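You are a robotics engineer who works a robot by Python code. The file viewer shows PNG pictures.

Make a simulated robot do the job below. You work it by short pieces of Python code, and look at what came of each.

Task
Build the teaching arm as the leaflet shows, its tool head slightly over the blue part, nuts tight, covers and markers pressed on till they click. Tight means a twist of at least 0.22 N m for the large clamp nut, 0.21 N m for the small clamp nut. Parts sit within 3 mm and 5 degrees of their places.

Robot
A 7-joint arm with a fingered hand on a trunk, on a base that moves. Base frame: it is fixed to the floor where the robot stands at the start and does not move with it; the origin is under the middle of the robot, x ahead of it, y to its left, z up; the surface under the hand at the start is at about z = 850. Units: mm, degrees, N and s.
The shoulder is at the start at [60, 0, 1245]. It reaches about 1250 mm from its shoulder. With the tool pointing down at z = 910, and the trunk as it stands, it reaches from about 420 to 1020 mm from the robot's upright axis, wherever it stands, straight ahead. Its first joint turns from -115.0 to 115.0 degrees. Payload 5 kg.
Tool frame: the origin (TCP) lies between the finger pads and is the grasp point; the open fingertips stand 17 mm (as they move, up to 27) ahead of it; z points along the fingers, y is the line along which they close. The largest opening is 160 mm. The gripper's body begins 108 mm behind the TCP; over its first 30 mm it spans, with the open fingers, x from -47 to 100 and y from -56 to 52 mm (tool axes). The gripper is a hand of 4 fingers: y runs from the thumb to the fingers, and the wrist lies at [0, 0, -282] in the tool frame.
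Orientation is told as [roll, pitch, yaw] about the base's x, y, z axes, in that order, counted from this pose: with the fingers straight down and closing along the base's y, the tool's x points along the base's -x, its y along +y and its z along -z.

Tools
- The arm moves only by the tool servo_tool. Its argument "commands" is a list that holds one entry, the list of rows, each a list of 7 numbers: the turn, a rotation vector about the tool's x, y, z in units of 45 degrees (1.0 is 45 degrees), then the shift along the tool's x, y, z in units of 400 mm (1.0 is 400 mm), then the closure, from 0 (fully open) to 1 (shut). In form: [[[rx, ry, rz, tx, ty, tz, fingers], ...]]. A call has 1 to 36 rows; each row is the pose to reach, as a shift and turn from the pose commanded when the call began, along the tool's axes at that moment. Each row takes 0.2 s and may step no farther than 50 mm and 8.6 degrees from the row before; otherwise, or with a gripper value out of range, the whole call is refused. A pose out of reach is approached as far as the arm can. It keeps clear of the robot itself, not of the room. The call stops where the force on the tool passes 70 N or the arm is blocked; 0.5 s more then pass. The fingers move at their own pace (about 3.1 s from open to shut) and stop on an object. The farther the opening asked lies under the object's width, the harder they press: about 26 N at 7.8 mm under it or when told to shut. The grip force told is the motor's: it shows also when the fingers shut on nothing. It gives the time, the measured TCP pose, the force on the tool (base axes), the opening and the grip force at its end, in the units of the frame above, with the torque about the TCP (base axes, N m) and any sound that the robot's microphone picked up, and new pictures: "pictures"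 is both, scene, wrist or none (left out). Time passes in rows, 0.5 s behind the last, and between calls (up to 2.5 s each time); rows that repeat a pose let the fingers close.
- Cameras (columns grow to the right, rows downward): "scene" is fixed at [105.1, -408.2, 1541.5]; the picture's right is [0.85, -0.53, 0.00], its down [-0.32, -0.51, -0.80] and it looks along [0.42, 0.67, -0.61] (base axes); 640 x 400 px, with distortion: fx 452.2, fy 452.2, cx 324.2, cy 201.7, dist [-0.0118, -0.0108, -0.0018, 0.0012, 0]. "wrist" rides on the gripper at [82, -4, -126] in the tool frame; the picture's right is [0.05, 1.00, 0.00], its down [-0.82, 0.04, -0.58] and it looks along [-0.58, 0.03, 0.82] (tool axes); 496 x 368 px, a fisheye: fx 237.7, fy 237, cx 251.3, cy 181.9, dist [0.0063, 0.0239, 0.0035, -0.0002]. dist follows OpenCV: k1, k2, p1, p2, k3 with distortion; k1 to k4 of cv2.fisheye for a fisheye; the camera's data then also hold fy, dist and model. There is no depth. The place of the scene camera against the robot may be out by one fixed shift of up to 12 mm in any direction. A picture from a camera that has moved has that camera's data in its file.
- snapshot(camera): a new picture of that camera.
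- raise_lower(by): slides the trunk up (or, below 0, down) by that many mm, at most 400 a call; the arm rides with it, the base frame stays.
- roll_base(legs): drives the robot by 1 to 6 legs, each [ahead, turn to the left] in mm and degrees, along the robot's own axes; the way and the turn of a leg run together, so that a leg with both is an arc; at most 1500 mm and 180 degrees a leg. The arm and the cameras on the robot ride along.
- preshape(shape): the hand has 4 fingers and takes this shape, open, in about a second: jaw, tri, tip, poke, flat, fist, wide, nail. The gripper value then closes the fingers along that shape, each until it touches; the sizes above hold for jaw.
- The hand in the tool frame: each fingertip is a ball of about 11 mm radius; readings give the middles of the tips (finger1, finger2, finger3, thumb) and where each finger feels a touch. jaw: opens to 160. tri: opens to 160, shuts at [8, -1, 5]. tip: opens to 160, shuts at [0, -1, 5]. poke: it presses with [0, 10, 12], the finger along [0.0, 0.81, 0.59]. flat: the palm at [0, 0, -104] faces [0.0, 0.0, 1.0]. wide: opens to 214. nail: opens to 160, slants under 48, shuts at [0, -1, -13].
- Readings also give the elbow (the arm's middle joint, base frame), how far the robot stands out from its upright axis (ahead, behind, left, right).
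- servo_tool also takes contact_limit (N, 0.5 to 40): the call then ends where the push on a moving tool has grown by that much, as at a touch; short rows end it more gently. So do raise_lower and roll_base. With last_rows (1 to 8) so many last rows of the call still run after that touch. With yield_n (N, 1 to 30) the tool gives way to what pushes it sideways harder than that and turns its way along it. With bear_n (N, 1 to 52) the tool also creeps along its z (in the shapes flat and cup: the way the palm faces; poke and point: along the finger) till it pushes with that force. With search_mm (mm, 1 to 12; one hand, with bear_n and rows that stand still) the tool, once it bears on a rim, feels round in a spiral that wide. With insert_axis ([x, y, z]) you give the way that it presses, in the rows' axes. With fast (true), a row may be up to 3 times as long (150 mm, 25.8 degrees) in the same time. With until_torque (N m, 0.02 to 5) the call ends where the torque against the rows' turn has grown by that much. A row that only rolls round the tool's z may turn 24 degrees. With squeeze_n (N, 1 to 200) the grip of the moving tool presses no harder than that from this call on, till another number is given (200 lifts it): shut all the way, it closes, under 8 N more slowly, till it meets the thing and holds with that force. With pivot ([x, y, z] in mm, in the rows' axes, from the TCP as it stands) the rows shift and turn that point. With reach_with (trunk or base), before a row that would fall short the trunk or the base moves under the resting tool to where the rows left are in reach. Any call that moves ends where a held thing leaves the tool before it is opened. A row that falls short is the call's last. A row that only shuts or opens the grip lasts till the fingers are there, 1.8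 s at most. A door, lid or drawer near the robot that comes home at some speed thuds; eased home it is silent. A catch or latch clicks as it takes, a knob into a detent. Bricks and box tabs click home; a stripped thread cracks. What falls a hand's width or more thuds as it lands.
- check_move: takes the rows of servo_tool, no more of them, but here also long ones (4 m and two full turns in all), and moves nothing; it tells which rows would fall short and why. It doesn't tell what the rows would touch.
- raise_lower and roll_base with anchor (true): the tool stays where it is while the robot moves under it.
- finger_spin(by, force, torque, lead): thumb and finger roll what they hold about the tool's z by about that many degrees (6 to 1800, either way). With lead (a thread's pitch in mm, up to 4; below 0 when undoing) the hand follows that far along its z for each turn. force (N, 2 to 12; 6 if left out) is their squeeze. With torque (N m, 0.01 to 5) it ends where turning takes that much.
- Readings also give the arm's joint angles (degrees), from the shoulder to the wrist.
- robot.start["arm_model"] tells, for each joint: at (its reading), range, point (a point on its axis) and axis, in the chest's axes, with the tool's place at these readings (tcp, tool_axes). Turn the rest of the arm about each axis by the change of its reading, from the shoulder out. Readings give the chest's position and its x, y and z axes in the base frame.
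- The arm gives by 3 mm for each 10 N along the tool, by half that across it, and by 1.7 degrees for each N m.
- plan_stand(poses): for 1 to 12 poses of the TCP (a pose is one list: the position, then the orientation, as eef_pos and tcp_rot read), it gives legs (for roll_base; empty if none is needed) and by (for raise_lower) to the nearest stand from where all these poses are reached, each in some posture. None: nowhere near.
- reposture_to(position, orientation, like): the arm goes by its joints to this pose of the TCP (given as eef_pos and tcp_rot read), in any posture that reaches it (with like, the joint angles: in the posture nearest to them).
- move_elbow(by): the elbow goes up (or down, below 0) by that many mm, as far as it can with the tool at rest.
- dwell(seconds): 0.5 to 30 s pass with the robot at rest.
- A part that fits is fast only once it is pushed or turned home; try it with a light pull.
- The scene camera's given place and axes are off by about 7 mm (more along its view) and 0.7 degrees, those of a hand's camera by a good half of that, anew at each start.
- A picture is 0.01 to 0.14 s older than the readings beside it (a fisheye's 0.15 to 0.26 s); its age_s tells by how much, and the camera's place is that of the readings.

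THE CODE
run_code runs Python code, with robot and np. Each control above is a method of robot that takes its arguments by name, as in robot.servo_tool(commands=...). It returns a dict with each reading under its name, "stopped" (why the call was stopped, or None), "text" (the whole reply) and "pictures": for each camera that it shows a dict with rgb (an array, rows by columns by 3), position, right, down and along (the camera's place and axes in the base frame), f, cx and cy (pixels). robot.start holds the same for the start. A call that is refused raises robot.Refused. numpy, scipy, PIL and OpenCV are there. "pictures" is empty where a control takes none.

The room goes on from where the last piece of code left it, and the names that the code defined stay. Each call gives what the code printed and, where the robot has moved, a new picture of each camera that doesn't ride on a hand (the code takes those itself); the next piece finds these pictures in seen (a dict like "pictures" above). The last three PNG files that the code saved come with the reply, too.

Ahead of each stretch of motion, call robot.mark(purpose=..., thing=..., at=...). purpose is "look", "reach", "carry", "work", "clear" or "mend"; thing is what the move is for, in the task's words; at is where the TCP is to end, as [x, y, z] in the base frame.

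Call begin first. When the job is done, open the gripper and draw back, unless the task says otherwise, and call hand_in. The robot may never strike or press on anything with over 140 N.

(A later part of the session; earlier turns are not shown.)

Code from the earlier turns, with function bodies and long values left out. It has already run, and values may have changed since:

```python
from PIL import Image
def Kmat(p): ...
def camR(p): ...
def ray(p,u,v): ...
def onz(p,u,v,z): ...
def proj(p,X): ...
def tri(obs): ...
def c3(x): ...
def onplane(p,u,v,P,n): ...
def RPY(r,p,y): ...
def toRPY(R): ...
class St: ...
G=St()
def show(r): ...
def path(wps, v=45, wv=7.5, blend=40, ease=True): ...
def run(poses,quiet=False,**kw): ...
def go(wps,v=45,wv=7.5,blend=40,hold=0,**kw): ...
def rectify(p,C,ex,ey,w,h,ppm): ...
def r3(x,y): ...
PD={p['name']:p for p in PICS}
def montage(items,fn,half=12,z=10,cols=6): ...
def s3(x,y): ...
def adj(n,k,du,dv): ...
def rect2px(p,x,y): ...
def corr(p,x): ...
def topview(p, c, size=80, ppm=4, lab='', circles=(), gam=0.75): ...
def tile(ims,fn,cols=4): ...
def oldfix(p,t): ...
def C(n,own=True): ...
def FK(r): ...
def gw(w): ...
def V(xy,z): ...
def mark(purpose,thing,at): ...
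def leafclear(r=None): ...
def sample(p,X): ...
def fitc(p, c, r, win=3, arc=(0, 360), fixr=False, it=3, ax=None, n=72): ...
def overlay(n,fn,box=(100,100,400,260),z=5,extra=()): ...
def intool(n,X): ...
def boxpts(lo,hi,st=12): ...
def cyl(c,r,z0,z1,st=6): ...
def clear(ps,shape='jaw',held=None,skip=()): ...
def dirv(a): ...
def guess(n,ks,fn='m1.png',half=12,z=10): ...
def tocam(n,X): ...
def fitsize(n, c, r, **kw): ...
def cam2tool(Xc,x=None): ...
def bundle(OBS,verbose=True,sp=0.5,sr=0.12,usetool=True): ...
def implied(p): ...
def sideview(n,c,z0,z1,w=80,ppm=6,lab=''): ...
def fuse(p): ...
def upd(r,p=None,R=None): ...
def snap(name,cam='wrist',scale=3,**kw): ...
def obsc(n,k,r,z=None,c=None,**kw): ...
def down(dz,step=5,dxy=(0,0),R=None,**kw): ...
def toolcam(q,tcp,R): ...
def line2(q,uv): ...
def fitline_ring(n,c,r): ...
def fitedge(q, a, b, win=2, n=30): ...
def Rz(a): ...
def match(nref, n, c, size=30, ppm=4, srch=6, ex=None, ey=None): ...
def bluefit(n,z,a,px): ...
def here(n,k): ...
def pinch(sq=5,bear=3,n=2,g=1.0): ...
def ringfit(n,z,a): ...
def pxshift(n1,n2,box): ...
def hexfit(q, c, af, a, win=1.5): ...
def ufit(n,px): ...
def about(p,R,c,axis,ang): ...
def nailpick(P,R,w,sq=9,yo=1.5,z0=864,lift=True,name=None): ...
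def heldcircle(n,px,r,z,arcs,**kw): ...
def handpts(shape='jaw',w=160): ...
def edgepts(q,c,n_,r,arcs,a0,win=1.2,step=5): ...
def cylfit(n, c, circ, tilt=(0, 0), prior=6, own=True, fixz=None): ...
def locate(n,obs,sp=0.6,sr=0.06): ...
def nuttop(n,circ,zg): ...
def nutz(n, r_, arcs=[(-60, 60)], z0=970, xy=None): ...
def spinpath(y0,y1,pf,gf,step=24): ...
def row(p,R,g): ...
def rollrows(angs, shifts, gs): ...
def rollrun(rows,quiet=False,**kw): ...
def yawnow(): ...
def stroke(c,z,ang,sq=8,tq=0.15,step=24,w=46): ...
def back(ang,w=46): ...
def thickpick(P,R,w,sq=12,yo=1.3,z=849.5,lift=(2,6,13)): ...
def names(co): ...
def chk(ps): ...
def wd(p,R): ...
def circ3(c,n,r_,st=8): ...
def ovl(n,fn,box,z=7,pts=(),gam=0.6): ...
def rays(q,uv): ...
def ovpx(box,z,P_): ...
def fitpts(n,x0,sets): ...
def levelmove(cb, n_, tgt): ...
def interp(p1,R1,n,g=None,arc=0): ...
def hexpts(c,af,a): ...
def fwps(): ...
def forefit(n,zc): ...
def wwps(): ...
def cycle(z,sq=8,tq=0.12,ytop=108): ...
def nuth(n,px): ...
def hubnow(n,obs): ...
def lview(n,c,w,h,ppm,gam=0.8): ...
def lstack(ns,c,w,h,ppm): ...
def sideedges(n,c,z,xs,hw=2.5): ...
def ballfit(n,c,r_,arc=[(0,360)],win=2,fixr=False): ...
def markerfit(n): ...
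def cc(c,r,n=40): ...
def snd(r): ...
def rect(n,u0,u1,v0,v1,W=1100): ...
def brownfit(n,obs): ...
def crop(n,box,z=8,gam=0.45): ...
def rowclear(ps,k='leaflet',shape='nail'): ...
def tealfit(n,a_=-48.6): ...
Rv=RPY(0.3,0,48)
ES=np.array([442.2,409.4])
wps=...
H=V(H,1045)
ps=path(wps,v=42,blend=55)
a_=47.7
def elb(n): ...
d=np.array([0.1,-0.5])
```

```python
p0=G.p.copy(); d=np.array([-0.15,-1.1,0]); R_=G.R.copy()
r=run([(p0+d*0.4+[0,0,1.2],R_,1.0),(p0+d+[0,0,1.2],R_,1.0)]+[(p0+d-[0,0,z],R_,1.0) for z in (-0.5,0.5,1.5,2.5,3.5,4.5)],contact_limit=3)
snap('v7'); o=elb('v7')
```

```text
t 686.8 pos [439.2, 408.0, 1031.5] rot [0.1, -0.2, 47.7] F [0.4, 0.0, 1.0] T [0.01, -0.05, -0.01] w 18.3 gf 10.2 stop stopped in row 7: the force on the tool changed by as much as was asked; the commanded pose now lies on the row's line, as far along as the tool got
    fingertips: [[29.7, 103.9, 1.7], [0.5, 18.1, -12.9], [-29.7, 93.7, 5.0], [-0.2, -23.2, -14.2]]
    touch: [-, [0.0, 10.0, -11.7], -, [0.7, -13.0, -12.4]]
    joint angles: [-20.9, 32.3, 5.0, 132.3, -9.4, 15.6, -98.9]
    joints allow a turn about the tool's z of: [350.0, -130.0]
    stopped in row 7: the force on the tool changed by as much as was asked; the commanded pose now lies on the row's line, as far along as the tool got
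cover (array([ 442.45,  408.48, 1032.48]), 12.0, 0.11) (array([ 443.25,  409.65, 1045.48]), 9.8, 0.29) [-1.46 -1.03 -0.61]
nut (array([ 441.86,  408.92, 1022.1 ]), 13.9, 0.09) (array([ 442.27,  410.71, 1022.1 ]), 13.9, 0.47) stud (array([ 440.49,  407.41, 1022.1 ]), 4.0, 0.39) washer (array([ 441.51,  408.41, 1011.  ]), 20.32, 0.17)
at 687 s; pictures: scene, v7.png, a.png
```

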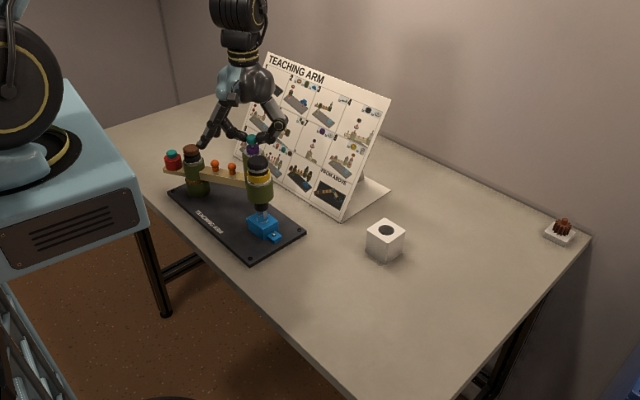

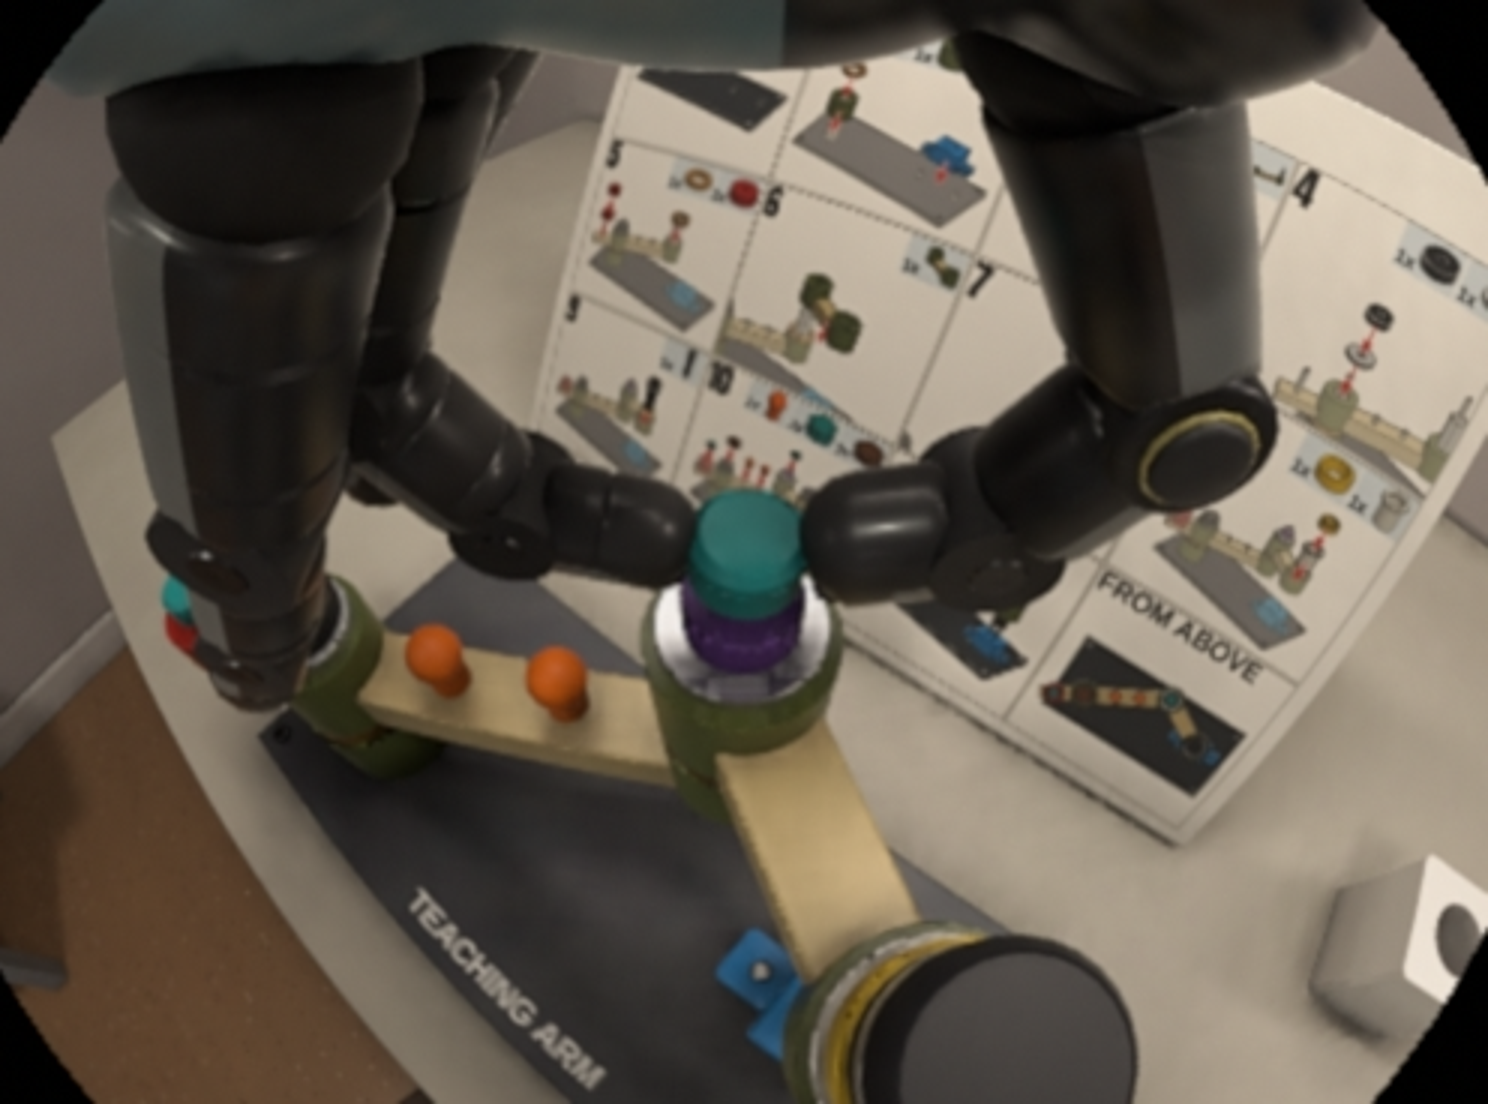

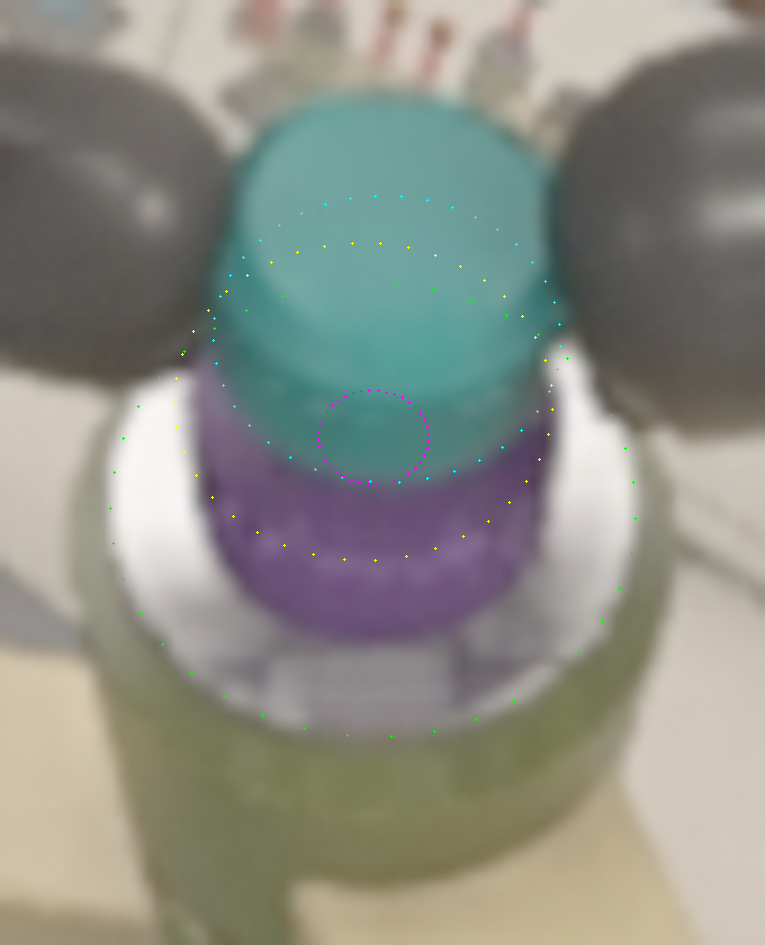

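```python
im=Image.new('RGB',(1620,900))
for i,n in enumerate(('v5','v6','v7')):
    a=PD[n]['rgb'].astype(float)[140:215,225:270]; a=np.clip((a/130.)**0.7,0,1)*255
    im.paste(Image.fromarray(a.astype(np.uint8)).resize((540,900),Image.BICUBIC).rotate(180),(540*i,0))
im.save('b.png')
for n in ('v4','v5','v6','v7'):
    a=PD[n]['rgb'].astype(float)[156:208,244:250].mean(1)[::-1]
    print(n,(a[:,1]-a[:,0]).round().astype(int).tolist()); print('   ',a[:,1].round().astype(int).tolist())
```

```text
v4 [-9, -9, -7, -2, 7, 20, 29, 34, 35, 35, 35, 36, 36, 36, 36, 35, 35, 33, 33, 32, 32, 31, 31, 31, 30, 30, 30, 30, 31, 31, 31, 32, 32, 32, 32, 32, 33, 33, 31, 30, 31, 33, 33, 33, 32, 29, 23, 12, 2, -4, -6, -6]
    [81, 82, 84, 82, 72, 54, 48, 51, 52, 52, 52, 53, 53, 53, 53, 52, 52, 51, 50, 49, 48, 48, 48, 47, 47, 46, 46, 46, 45, 45, 46, 51, 54, 54, 54, 53, 54, 58, 63, 67, 64, 62, 61, 62, 61, 60, 57, 54, 52, 50, 48, 47]
v5 [-21, -21, -14, 0, 20, 39, 50, 54, 54, 54, 54, 53, 53, 54, 54, 54, 54, 55, 56, 57, 57, 58, 58, 59, 58, 58, 59, 60, 61, 62, 62, 63, 63, 63, 63, 61, 58, 50, 40, 35, 37, 42, 44, 45, 42, 34, 22, 9, 0, -3, -4, -5]
    [124, 124, 133, 136, 124, 102, 98, 101, 102, 103, 102, 102, 102, 102, 102, 102, 102, 104, 104, 105, 106, 106, 105, 106, 105, 103, 102, 102, 101, 98, 98, 98, 96, 94, 95, 93, 87, 77, 70, 70, 67, 65, 66, 65, 64, 64, 76, 92, 103, 99, 88, 80]
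v6 [-23, -14, 1, 20, 39, 50, 52, 52, 51, 51, 51, 51, 50, 50, 51, 51, 52, 52, 53, 53, 53, 53, 54, 54, 55, 56, 57, 57, 58, 60, 61, 61, 60, 60, 59, 58, 55, 50, 45, 42, 41, 42, 44, 43, 40, 31, 16, -1, -11, -16, -17, -18]
    [121, 117, 108, 98, 95, 100, 103, 104, 102, 102, 101, 101, 101, 100, 101, 101, 101, 102, 102, 102, 102, 102, 102, 102, 102, 101, 101, 100, 98, 97, 96, 95, 91, 88, 88, 88, 82, 73, 66, 64, 63, 64, 64, 64, 63, 59, 47, 33, 25, 24, 24, 25]
v7 [-22, -14, 0, 20, 39, 50, 53, 53, 52, 53, 53, 53, 53, 53, 54, 54, 54, 55, 56, 57, 57, 58, 58, 59, 60, 60, 61, 62, 64, 66, 67, 67, 67, 66, 66, 64, 61, 56, 51, 48, 46, 44, 44, 43, 40, 29, 12, -5, -14, -17, -18, -18]
    [126, 122, 105, 93, 94, 100, 102, 102, 102, 102, 103, 103, 103, 103, 103, 104, 104, 105, 106, 106, 107, 107, 108, 108, 108, 107, 106, 105, 104, 103, 102, 100, 98, 96, 95, 94, 89, 79, 71, 70, 67, 65, 65, 65, 64, 59, 46, 32, 27, 25, 25, 26]
at 687 s; pictures: b.png
```

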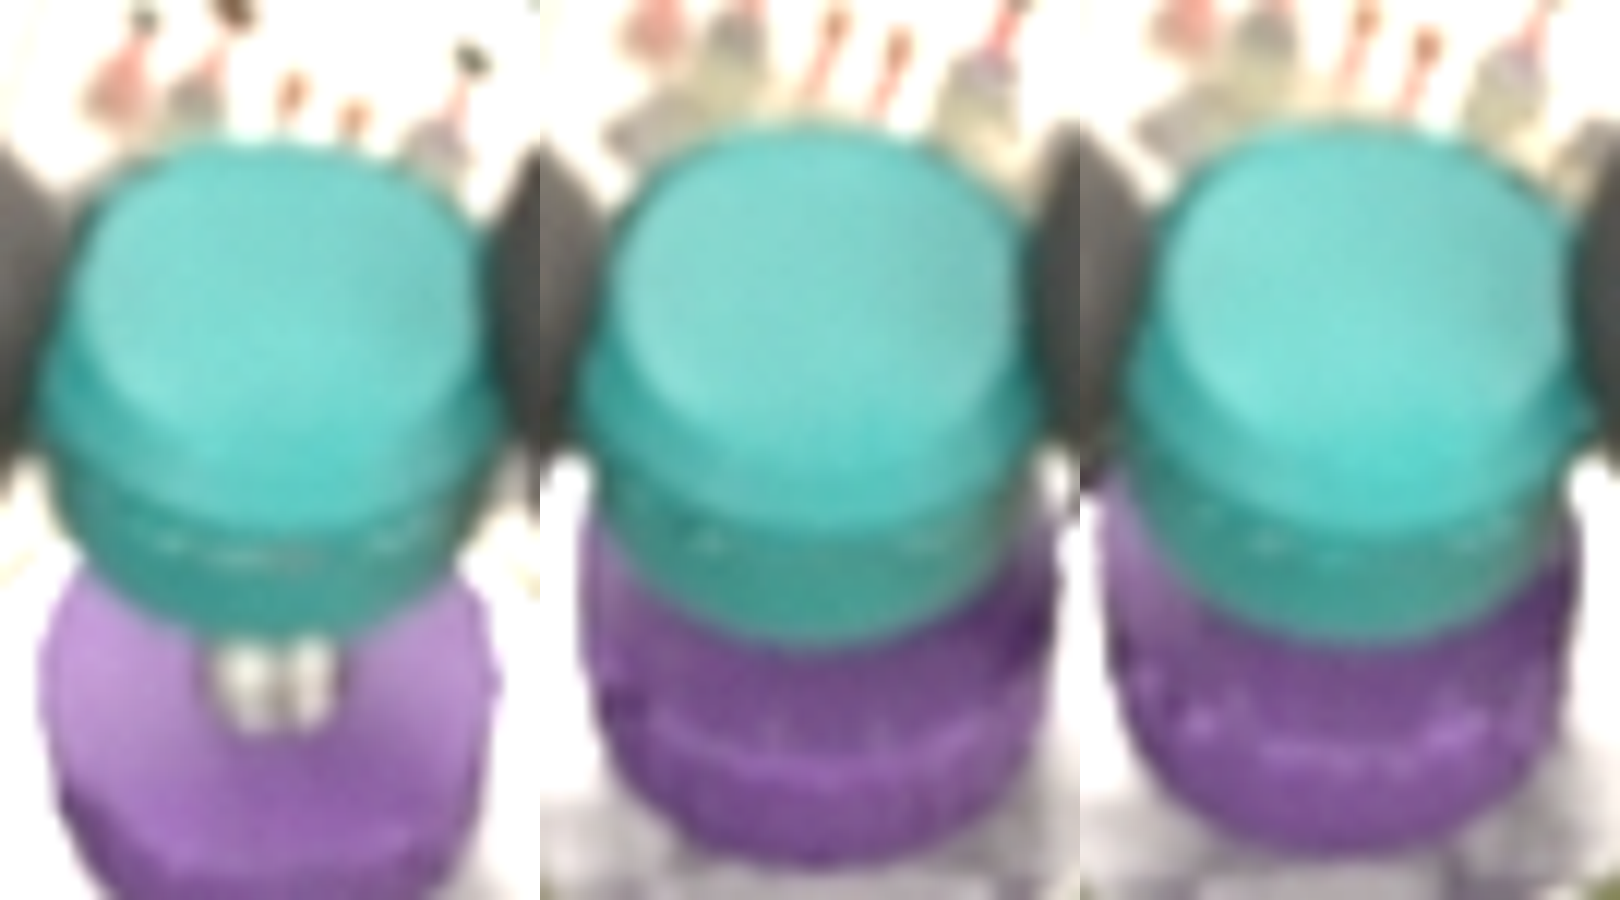

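```python
p0=G.p.copy(); R_=G.R.copy(); al=dirv(47.7); la=dirv(137.7)
pts=[(0.4,0.2),(0.8,0.35),(1.0,0.35),(1.0,0.35),(1.0,0.35),(1.0,0.35)]
r=run([(p0+al*a+la*b,R_,1.0) for a,b in pts],bear_n=2.5)
snap('v8'); o=elb('v8')
```

```text
t 688.2 pos [440.9, 409.0, 1031.3] rot [0.1, -0.2, 47.7] F [-0.7, -1.1, 1.1] T [0.05, -0.01, 0.01] w 18.3 gf 10.1 stop None
    mean force: [-0.35, -0.75, 2.78]
    fingertips: [[29.7, 103.9, 1.7], [0.5, 18.1, -12.9], [-29.7, 93.7, 5.0], [-0.2, -23.2, -14.2]]
    touch: [-, [0.6, 9.5, -11.9], -, [-0.2, -13.7, -12.7]]
    joint angles: [-20.9, 32.3, 5.0, 132.2, -9.4, 15.7, -98.9]
    joints allow a turn about the tool's z of: [350.0, -130.0]
cover (array([ 443.11,  409.16, 1032.77]), 12.0, 0.09) (array([ 444.  ,  409.78, 1045.77]), 9.8, 0.28) [-1.28 -1.06 -0.67]
nut (array([ 442.27,  409.18, 1022.1 ]), 13.9, 0.2) (array([ 441.46,  410.61, 1022.1 ]), 13.9, 0.67) stud (array([ 440.51,  408.9 , 1022.1 ]), 4.0, 0.42) washer (array([ 442.07,  408.98, 1011.  ]), 20.41, 0.15)
at 688 s; pictures: scene, v8.png, a.png
```

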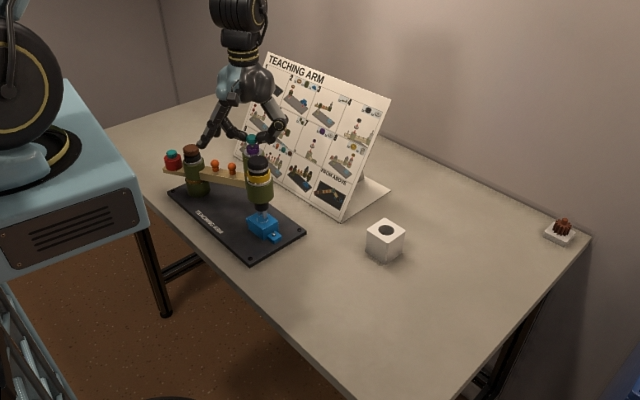

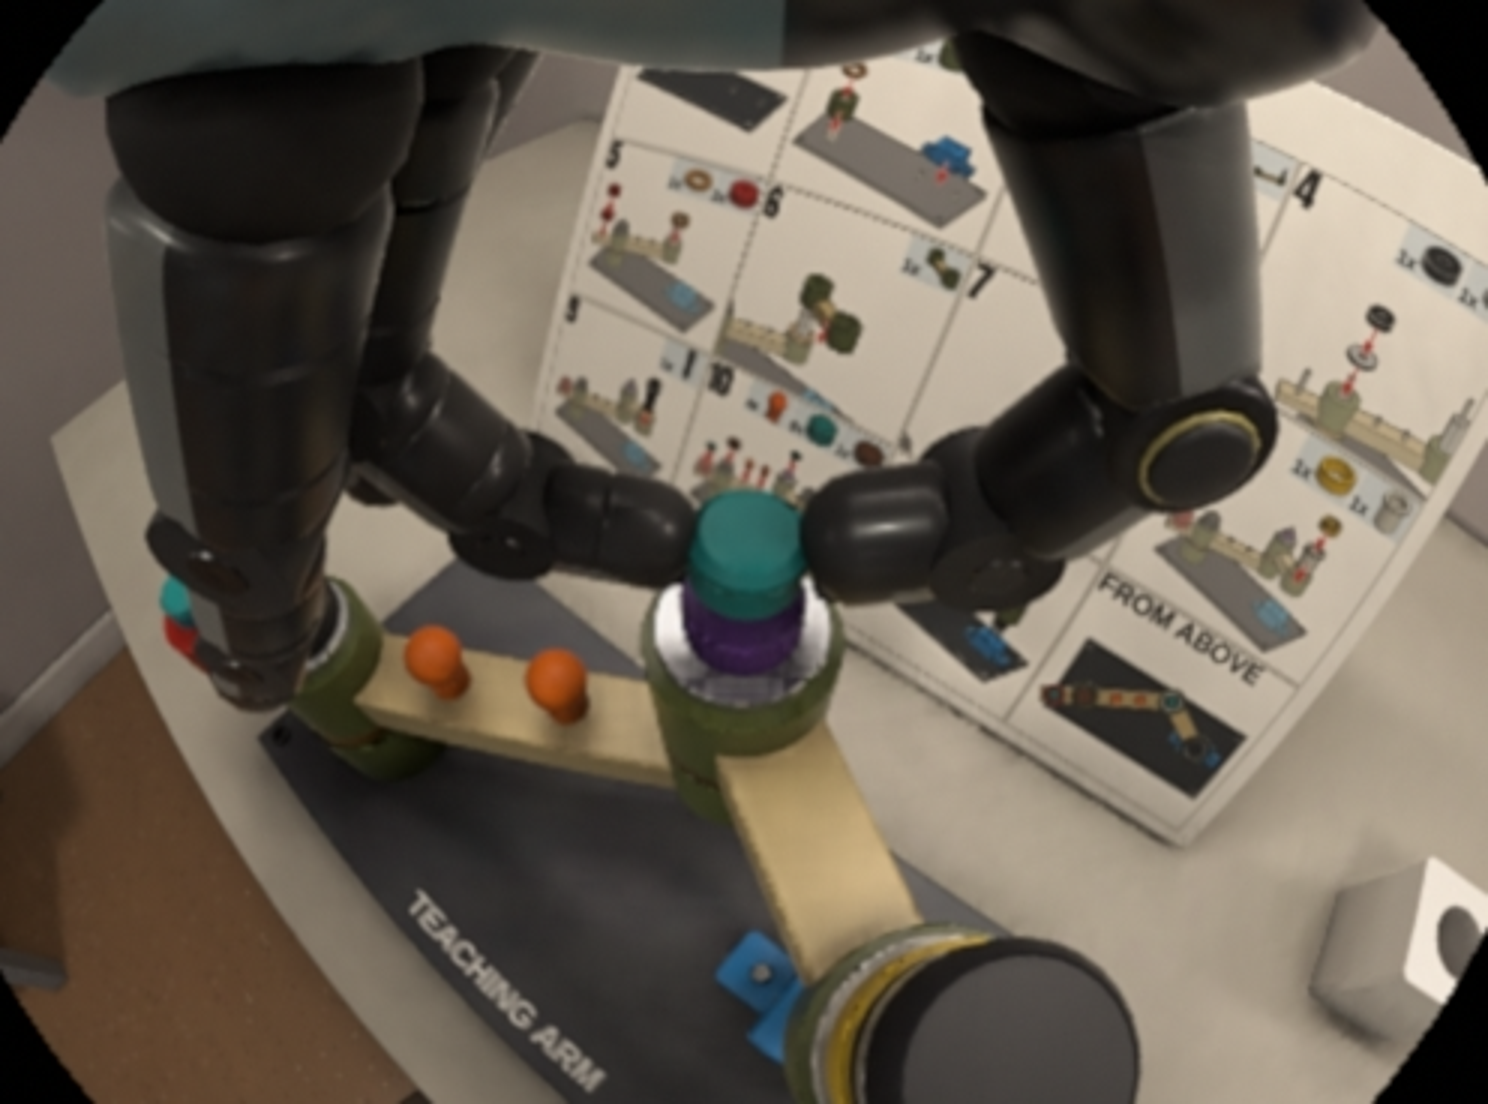

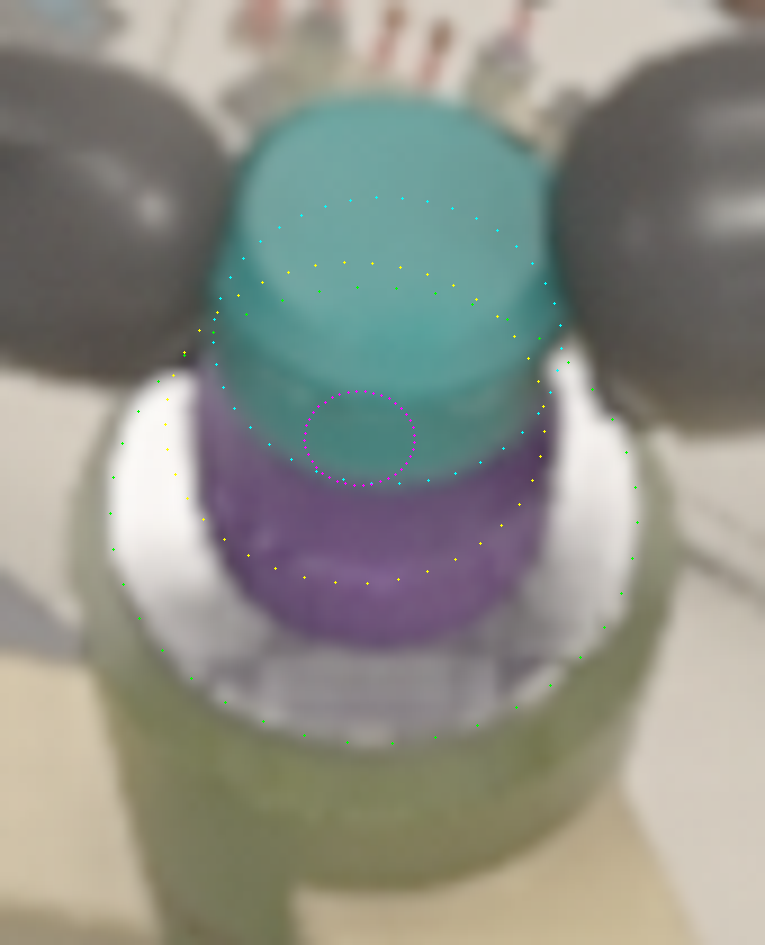

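```python
ims=[]
for n in ('m5','m6','o4'):
    q=C(n); c=V((441.7,409.7),1022.1); uv=proj(q,c+[0,0,3])[0]; box=(int(uv[0])-25,int(uv[1])-25,int(uv[0])+25,int(uv[1])+25)
    ovl(n,'tmp.png',box,z=11,pts=[cc(c,13.9),cc(c,4,16),cc(V(c,1034.5),4,16),cc(V(c,1011),20.4)],gam=0.7); ims.append(Image.open('tmp.png').copy())
im=Image.new('RGB',(1650,550))
for i,a in enumerate(ims): im.paste(a,(550*i,0))
im.save('b.png')
```

```text
at 688 s; pictures: tmp.png, b.png
```

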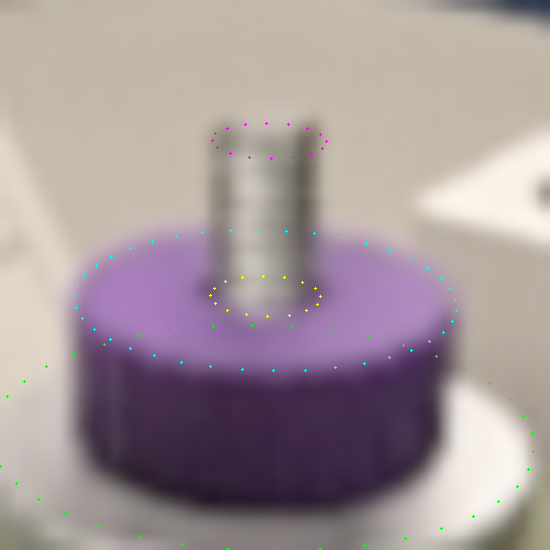

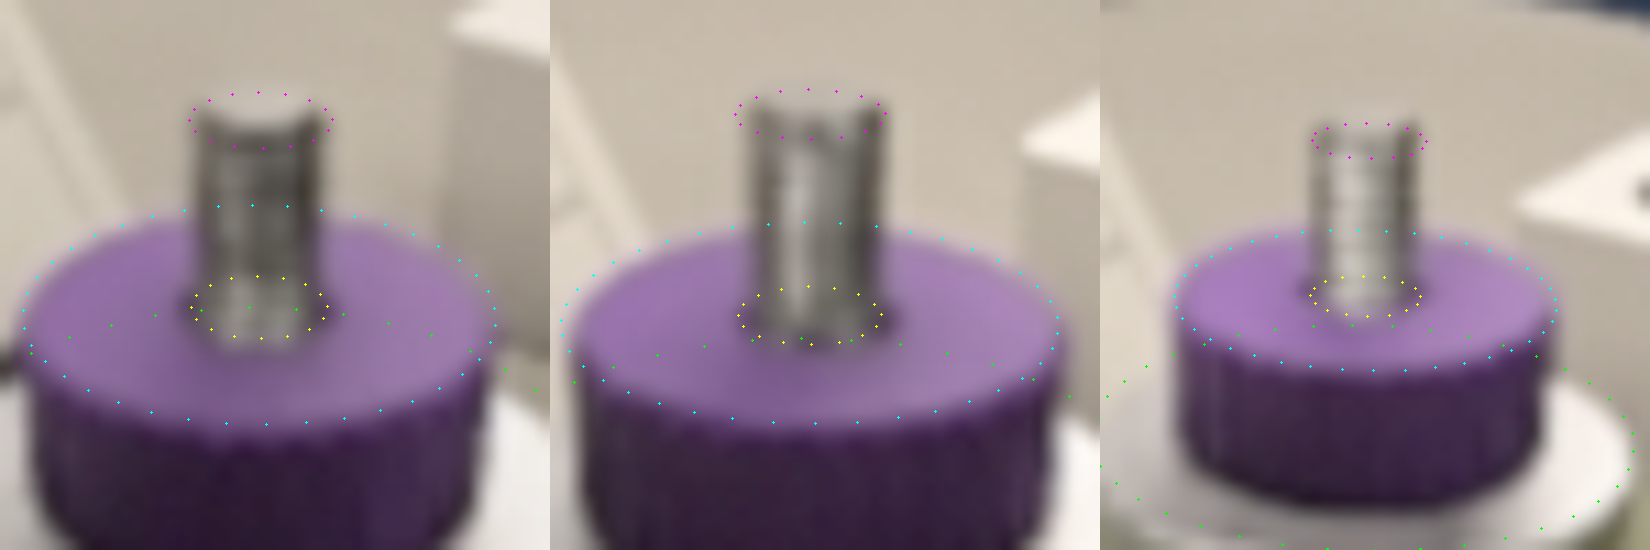

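```python
p0=G.p.copy(); R_=G.R.copy(); d=la*0.6-al*0.2
r=run([(p0+d*0.5+[0,0,1.2],R_,1.0),(p0+d+[0,0,1.4],R_,1.0)]+[(p0+d-[0,0,z],R_,1.0) for z in (-0.5,0.5,1.5,2.5,3.5,4.5,5.5)],contact_limit=5)
snap('v9'); o=elb('v9')
```

```text
t 690.3 pos [440.0, 409.2, 1031.0] rot [0.1, -0.2, 47.7] F [0.3, -0.9, 3.1] T [0.01, -0.02, 0.02] w 17.8 gf 10.0 stop stopped in row 8: the force on the tool changed by as much as was asked; the commanded pose now lies on the row's line, as far along as the tool got
    fingertips: [[29.7, 103.9, 1.7], [-0.2, 17.9, -12.3], [-29.7, 93.7, 5.0], [0.4, -23.1, -15.0]]
    touch: [-, [-0.2, 10.0, -11.6], -, [0.3, -12.2, -12.9]]
    joint angles: [-21.1, 32.4, 5.0, 132.3, -9.5, 15.5, -98.7]
    joints allow a turn about the tool's z of: [350.0, -130.0]
    stopped in row 8: the force on the tool changed by as much as was asked; the commanded pose now lies on the row's line, as far along as the tool got
cover (array([ 442.52,  409.89, 1032.48]), 12.0, 0.08) (array([ 442.05,  409.63, 1045.48]), 9.8, 0.27) [-1.68 -1.11 -0.72]
nut (array([ 442.49,  409.18, 1022.1 ]), 13.9, 0.21) (array([ 442.44,  411.19, 1022.1 ]), 13.9, 0.31) stud (array([ 441.05,  408.39, 1022.1 ]), 4.0, 0.32) washer (array([ 442.44,  409.13, 1011.  ]), 20.48, 0.12)
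at 690 s; pictures: scene, v9.png, a.png
```

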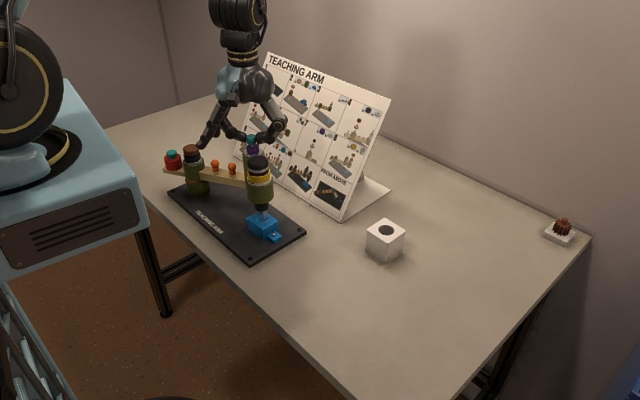

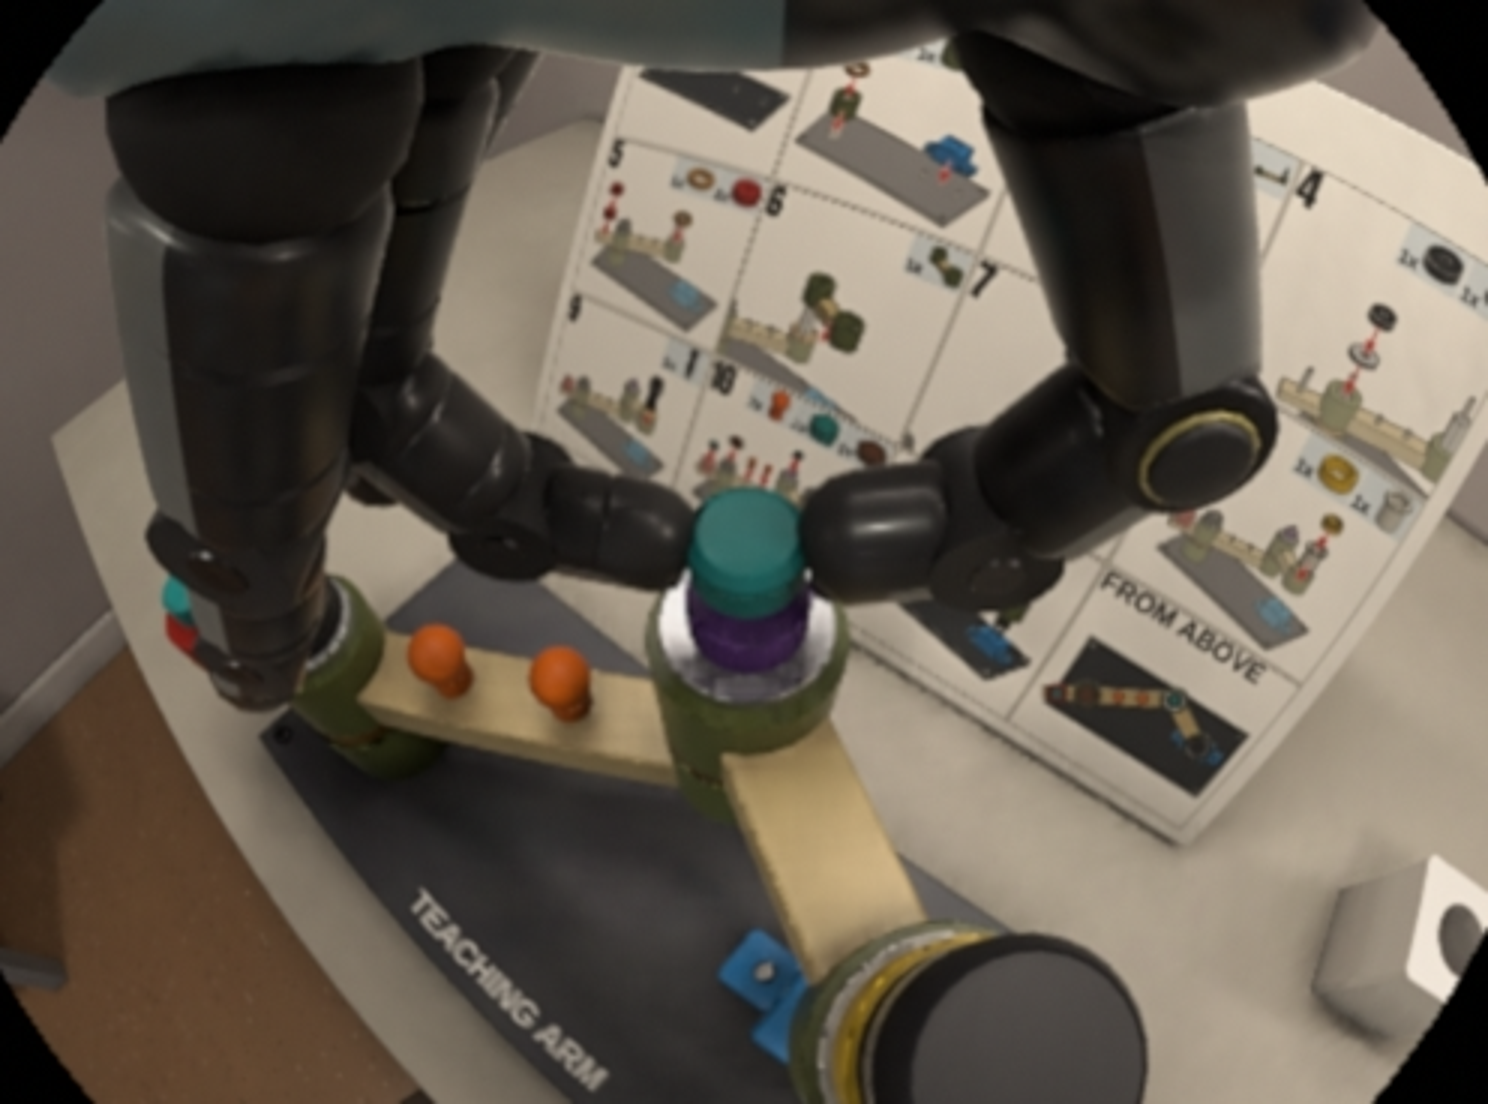

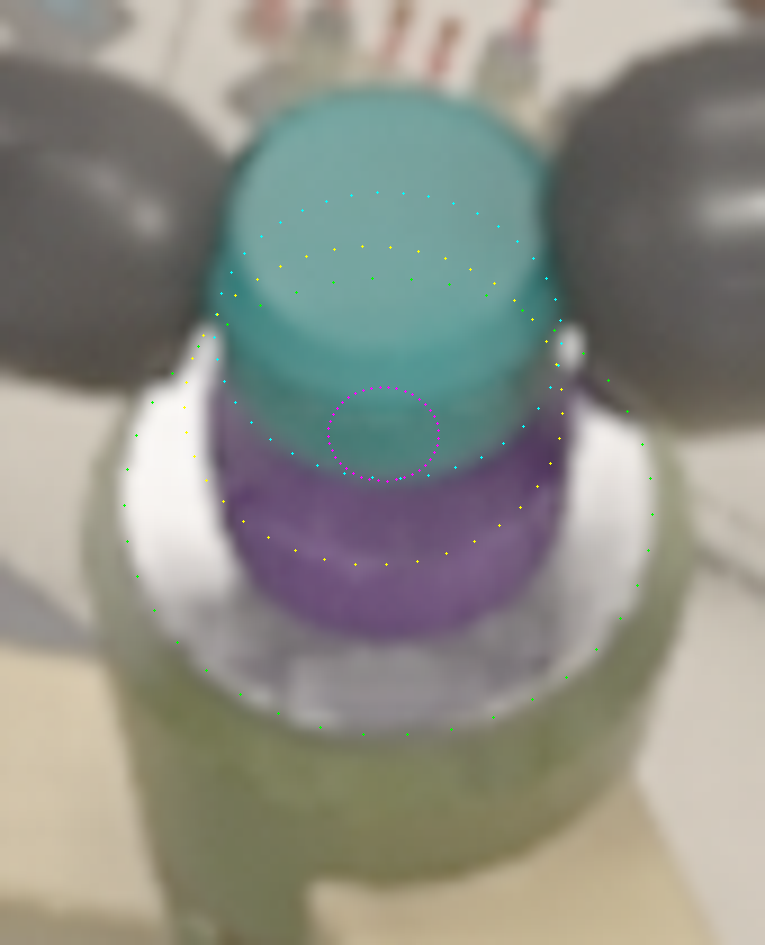

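```python
def edges(n):
    a=PD[n]['rgb'].astype(float)[156:208,244:250].mean(1)[::-1]; d=a[:,1]-a[:,0]; g=a[:,1]
    def cross(v,i0,i1,lo,hi):
        m=(lo+hi)/2
        for i in range(i0,i1):
            if (v[i]-m)*(v[i+1]-m)<=0: return i+(m-v[i])/(v[i+1]-v[i]+1e-9)
    return [round(x,2) for x in (cross(d,0,9,d[0],d[9]),cross(g,33,42,g[33],g[41]),cross(d,42,51,d[43],d[51]))]
for n in ('v5','v6','v7','v8','v9'): print(n,edges(n))
```

```text
v5 [np.float64(3.81), np.float64(36.7), np.float64(46.13)]
v6 [np.float64(2.67), np.float64(36.66), np.float64(46.17)]
v7 [np.float64(2.78), np.float64(36.85), np.float64(45.97)]
v8 [np.float64(2.72), np.float64(36.34), np.float64(46.1)]
v9 [np.float64(1.99), np.float64(37.37), np.float64(45.62)]
at 690 s; pictures: none, as the robot has not moved
```

```python
mark('mend','second teal cover',G.p+al*1.2)
p0=G.p.copy(); R_=G.R.copy()
r=run([(p0+[0,0,2],R_,1.0),(p0+[0,0,4]+al*0.5,R_,1.0)]+[(p0+[0,0,4.5]+al*1.2-la*0.3,R_,1.0)]*3)
snap('v10'); o=elb('v10'); print(edges('v10'))
```

```text
t 691.4 pos [441.5, 409.3, 1034.0] rot [0.1, -0.2, 47.7] F [-0.5, -0.8, 1.7] T [-0.02, -0.01, -0.01] w 17.5 gf 10.2 stop None
    mean force: [-0.3, -0.29, -0.38]
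    fingertips: [[29.7, 103.9, 1.7], [-0.2, 17.9, -12.3], [-29.7, 93.7, 5.0], [0.4, -23.1, -13.8]]
    touch: [-, [-0.6, 10.1, -12.4], -, [-0.7, -12.1, -11.9]]
    joint angles: [-20.8, 32.0, 5.2, 132.1, -9.5, 16.1, -98.8]
    joints allow a turn about the tool's z of: [350.0, -130.0]
cover (array([ 443.93,  409.52, 1035.55]), 12.0, 0.13) (array([ 444.74,  409.73, 1048.55]), 9.8, 0.28) [-0.98 -1.21 -0.65]
nut (array([ 442.5 ,  408.83, 1022.1 ]), 13.9, 0.18) (array([ 442.19,  410.54, 1022.1 ]), 13.9, 0.23) stud (array([ 442.63,  409.16, 1022.1 ]), 4.0, 0.51) washer (array([ 442.24,  408.49, 1011.  ]), 20.45, 0.11)
[np.float64(3.04), np.float64(37.45), np.float64(46.87)]
at 691 s; pictures: scene, v10.png, a.png
```

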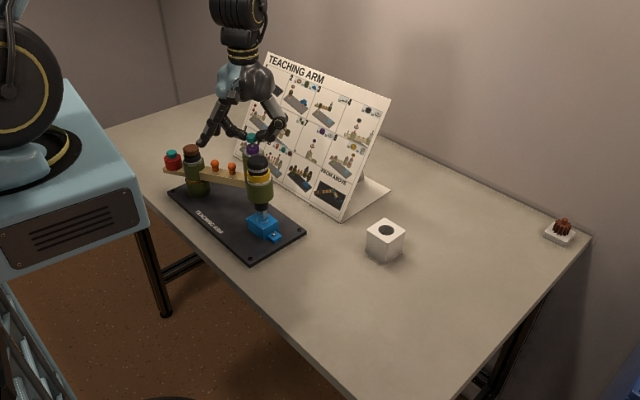

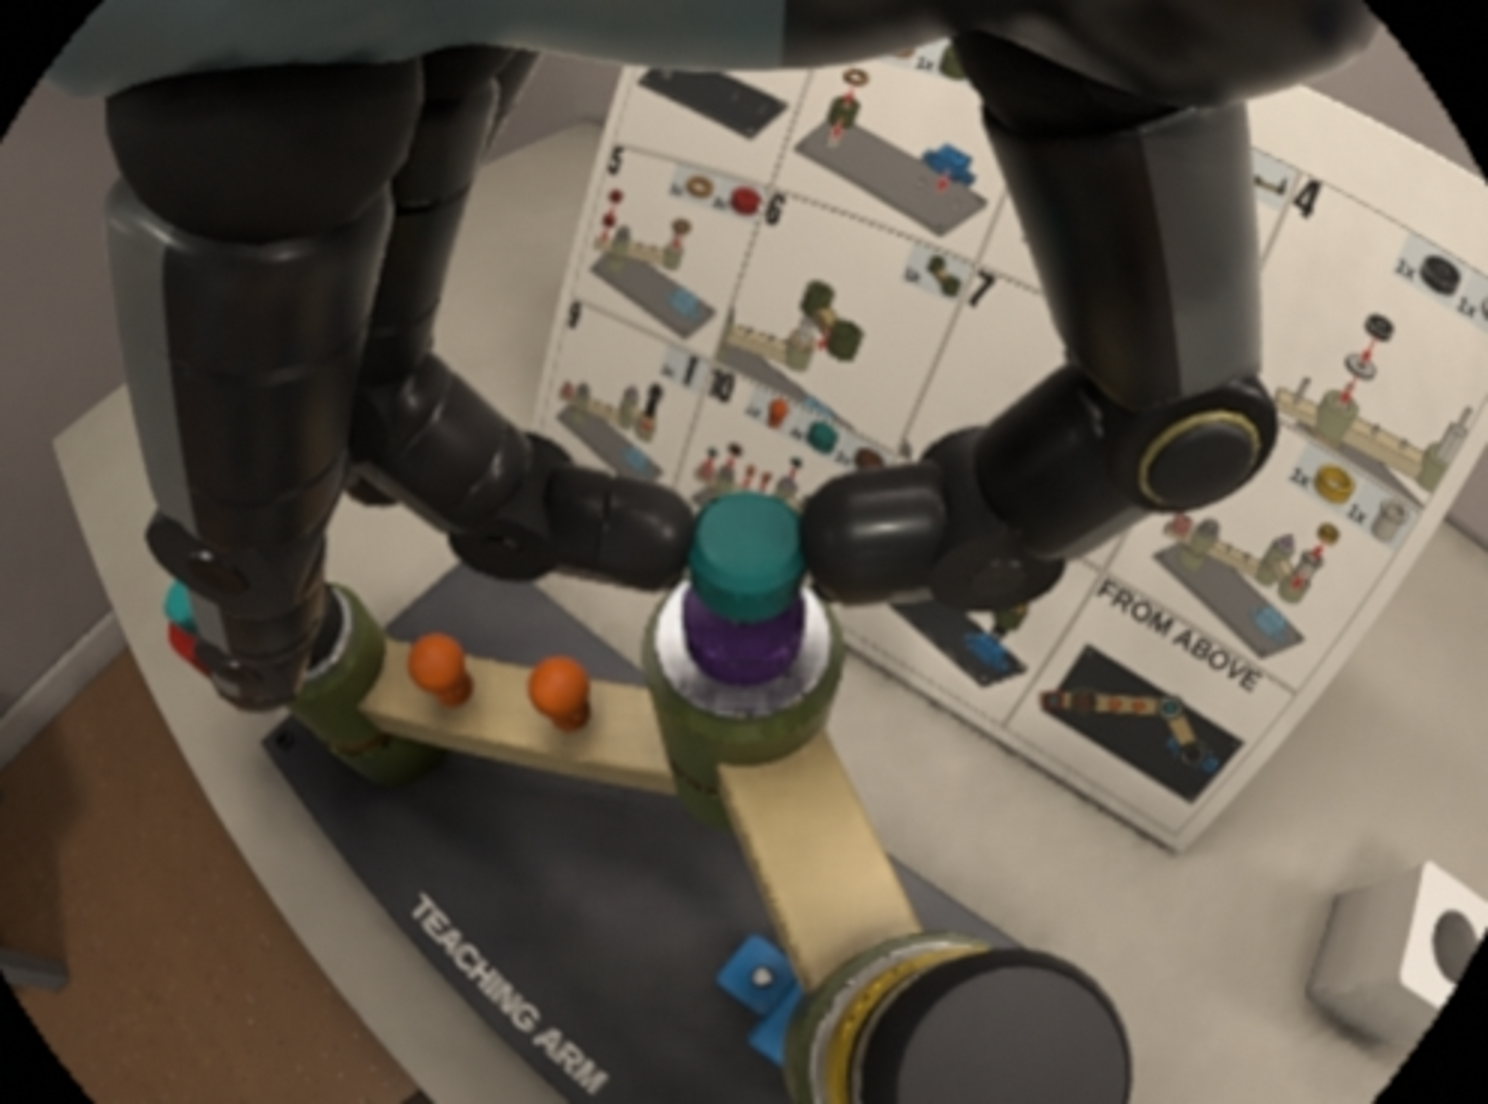

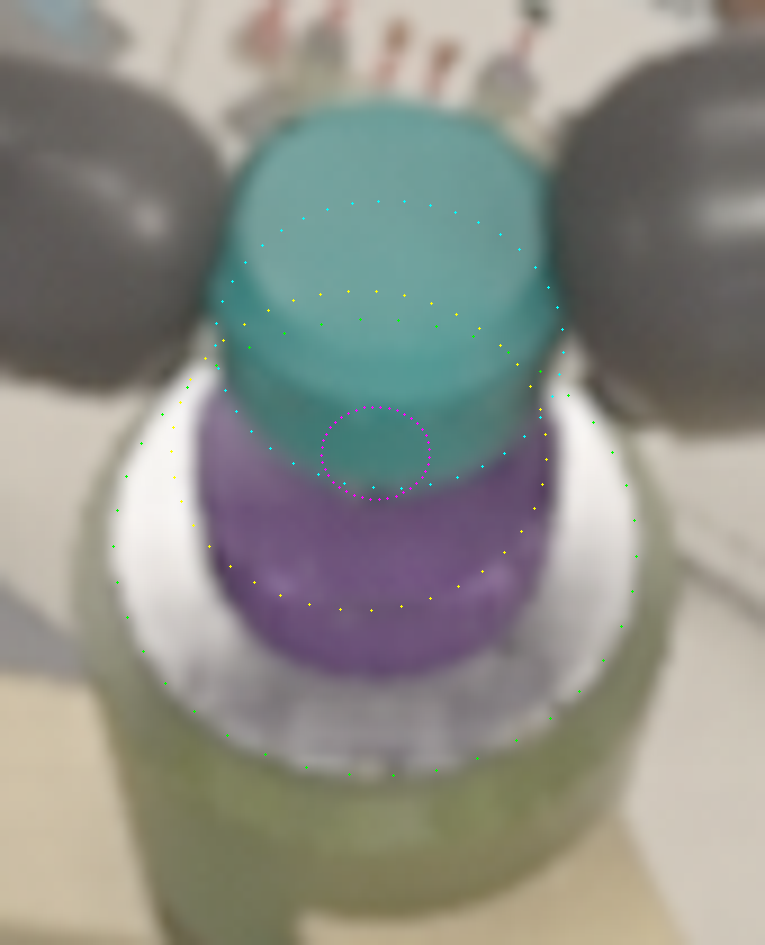

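```python
mouth=G.p+G.R@np.array([-1.4,-1.0,-0.7])
p1,R1=about(G.p.copy(),G.R.copy(),mouth,la,3.3); p1=p1+la*0.4; print(p1-G.p,toRPY(R1))
mark('work','second teal cover onto the elbow stud',V(p1,1023))
ps=interp(p1,R1,3)
r=run(ps+[(p1,R1,1.0)]+[(p1-[0,0,z],R1,1.0) for z in (1,2,3,4,5,6,7,8)],contact_limit=3)
snap('v11'); o=elb('v11'); print(edges('v11'))
```

```text
[-0.32  0.24  0.08] [ 0.12  3.2  47.78]
t 694.3 pos [441.2, 409.3, 1027.3] rot [0.2, 3.2, 47.7] F [0.9, 0.6, -0.8] T [-0.02, 0.03, -0.02] w 17.5 gf 9.9 stop None
    fingertips: [[29.7, 103.9, 1.7], [-0.2, 17.9, -12.3], [-29.7, 93.7, 5.0], [0.4, -23.1, -13.8]]
    touch: [-, [0.0, 9.7, -11.5], -, [0.0, -13.3, -11.7]]
    joint angles: [-22.0, 33.7, 4.6, 130.0, -9.8, 19.8, -97.9]
    joints allow a turn about the tool's z of: [340.0, -130.0]
cover (array([ 441.57,  408.36, 1032.8 ]), 12.0, 0.07) (array([ 442.07,  408.23, 1045.8 ]), 9.8, 0.25) [ 1.11 -1.08 -5.15]
nut (array([ 442.27,  408.76, 1022.1 ]), 13.9, 0.1) (array([ 441.88,  410.11, 1022.1 ]), 13.9, 0.5) stud (array([ 442.87,  412.26, 1022.1 ]), 4.0, 0.29) washer (array([ 441.77,  408.14, 1011.  ]), 20.26, 0.12)
[np.float64(2.77), np.float64(37.38), np.float64(46.3)]
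at 694 s; pictures: scene, v11.png, a.png
```

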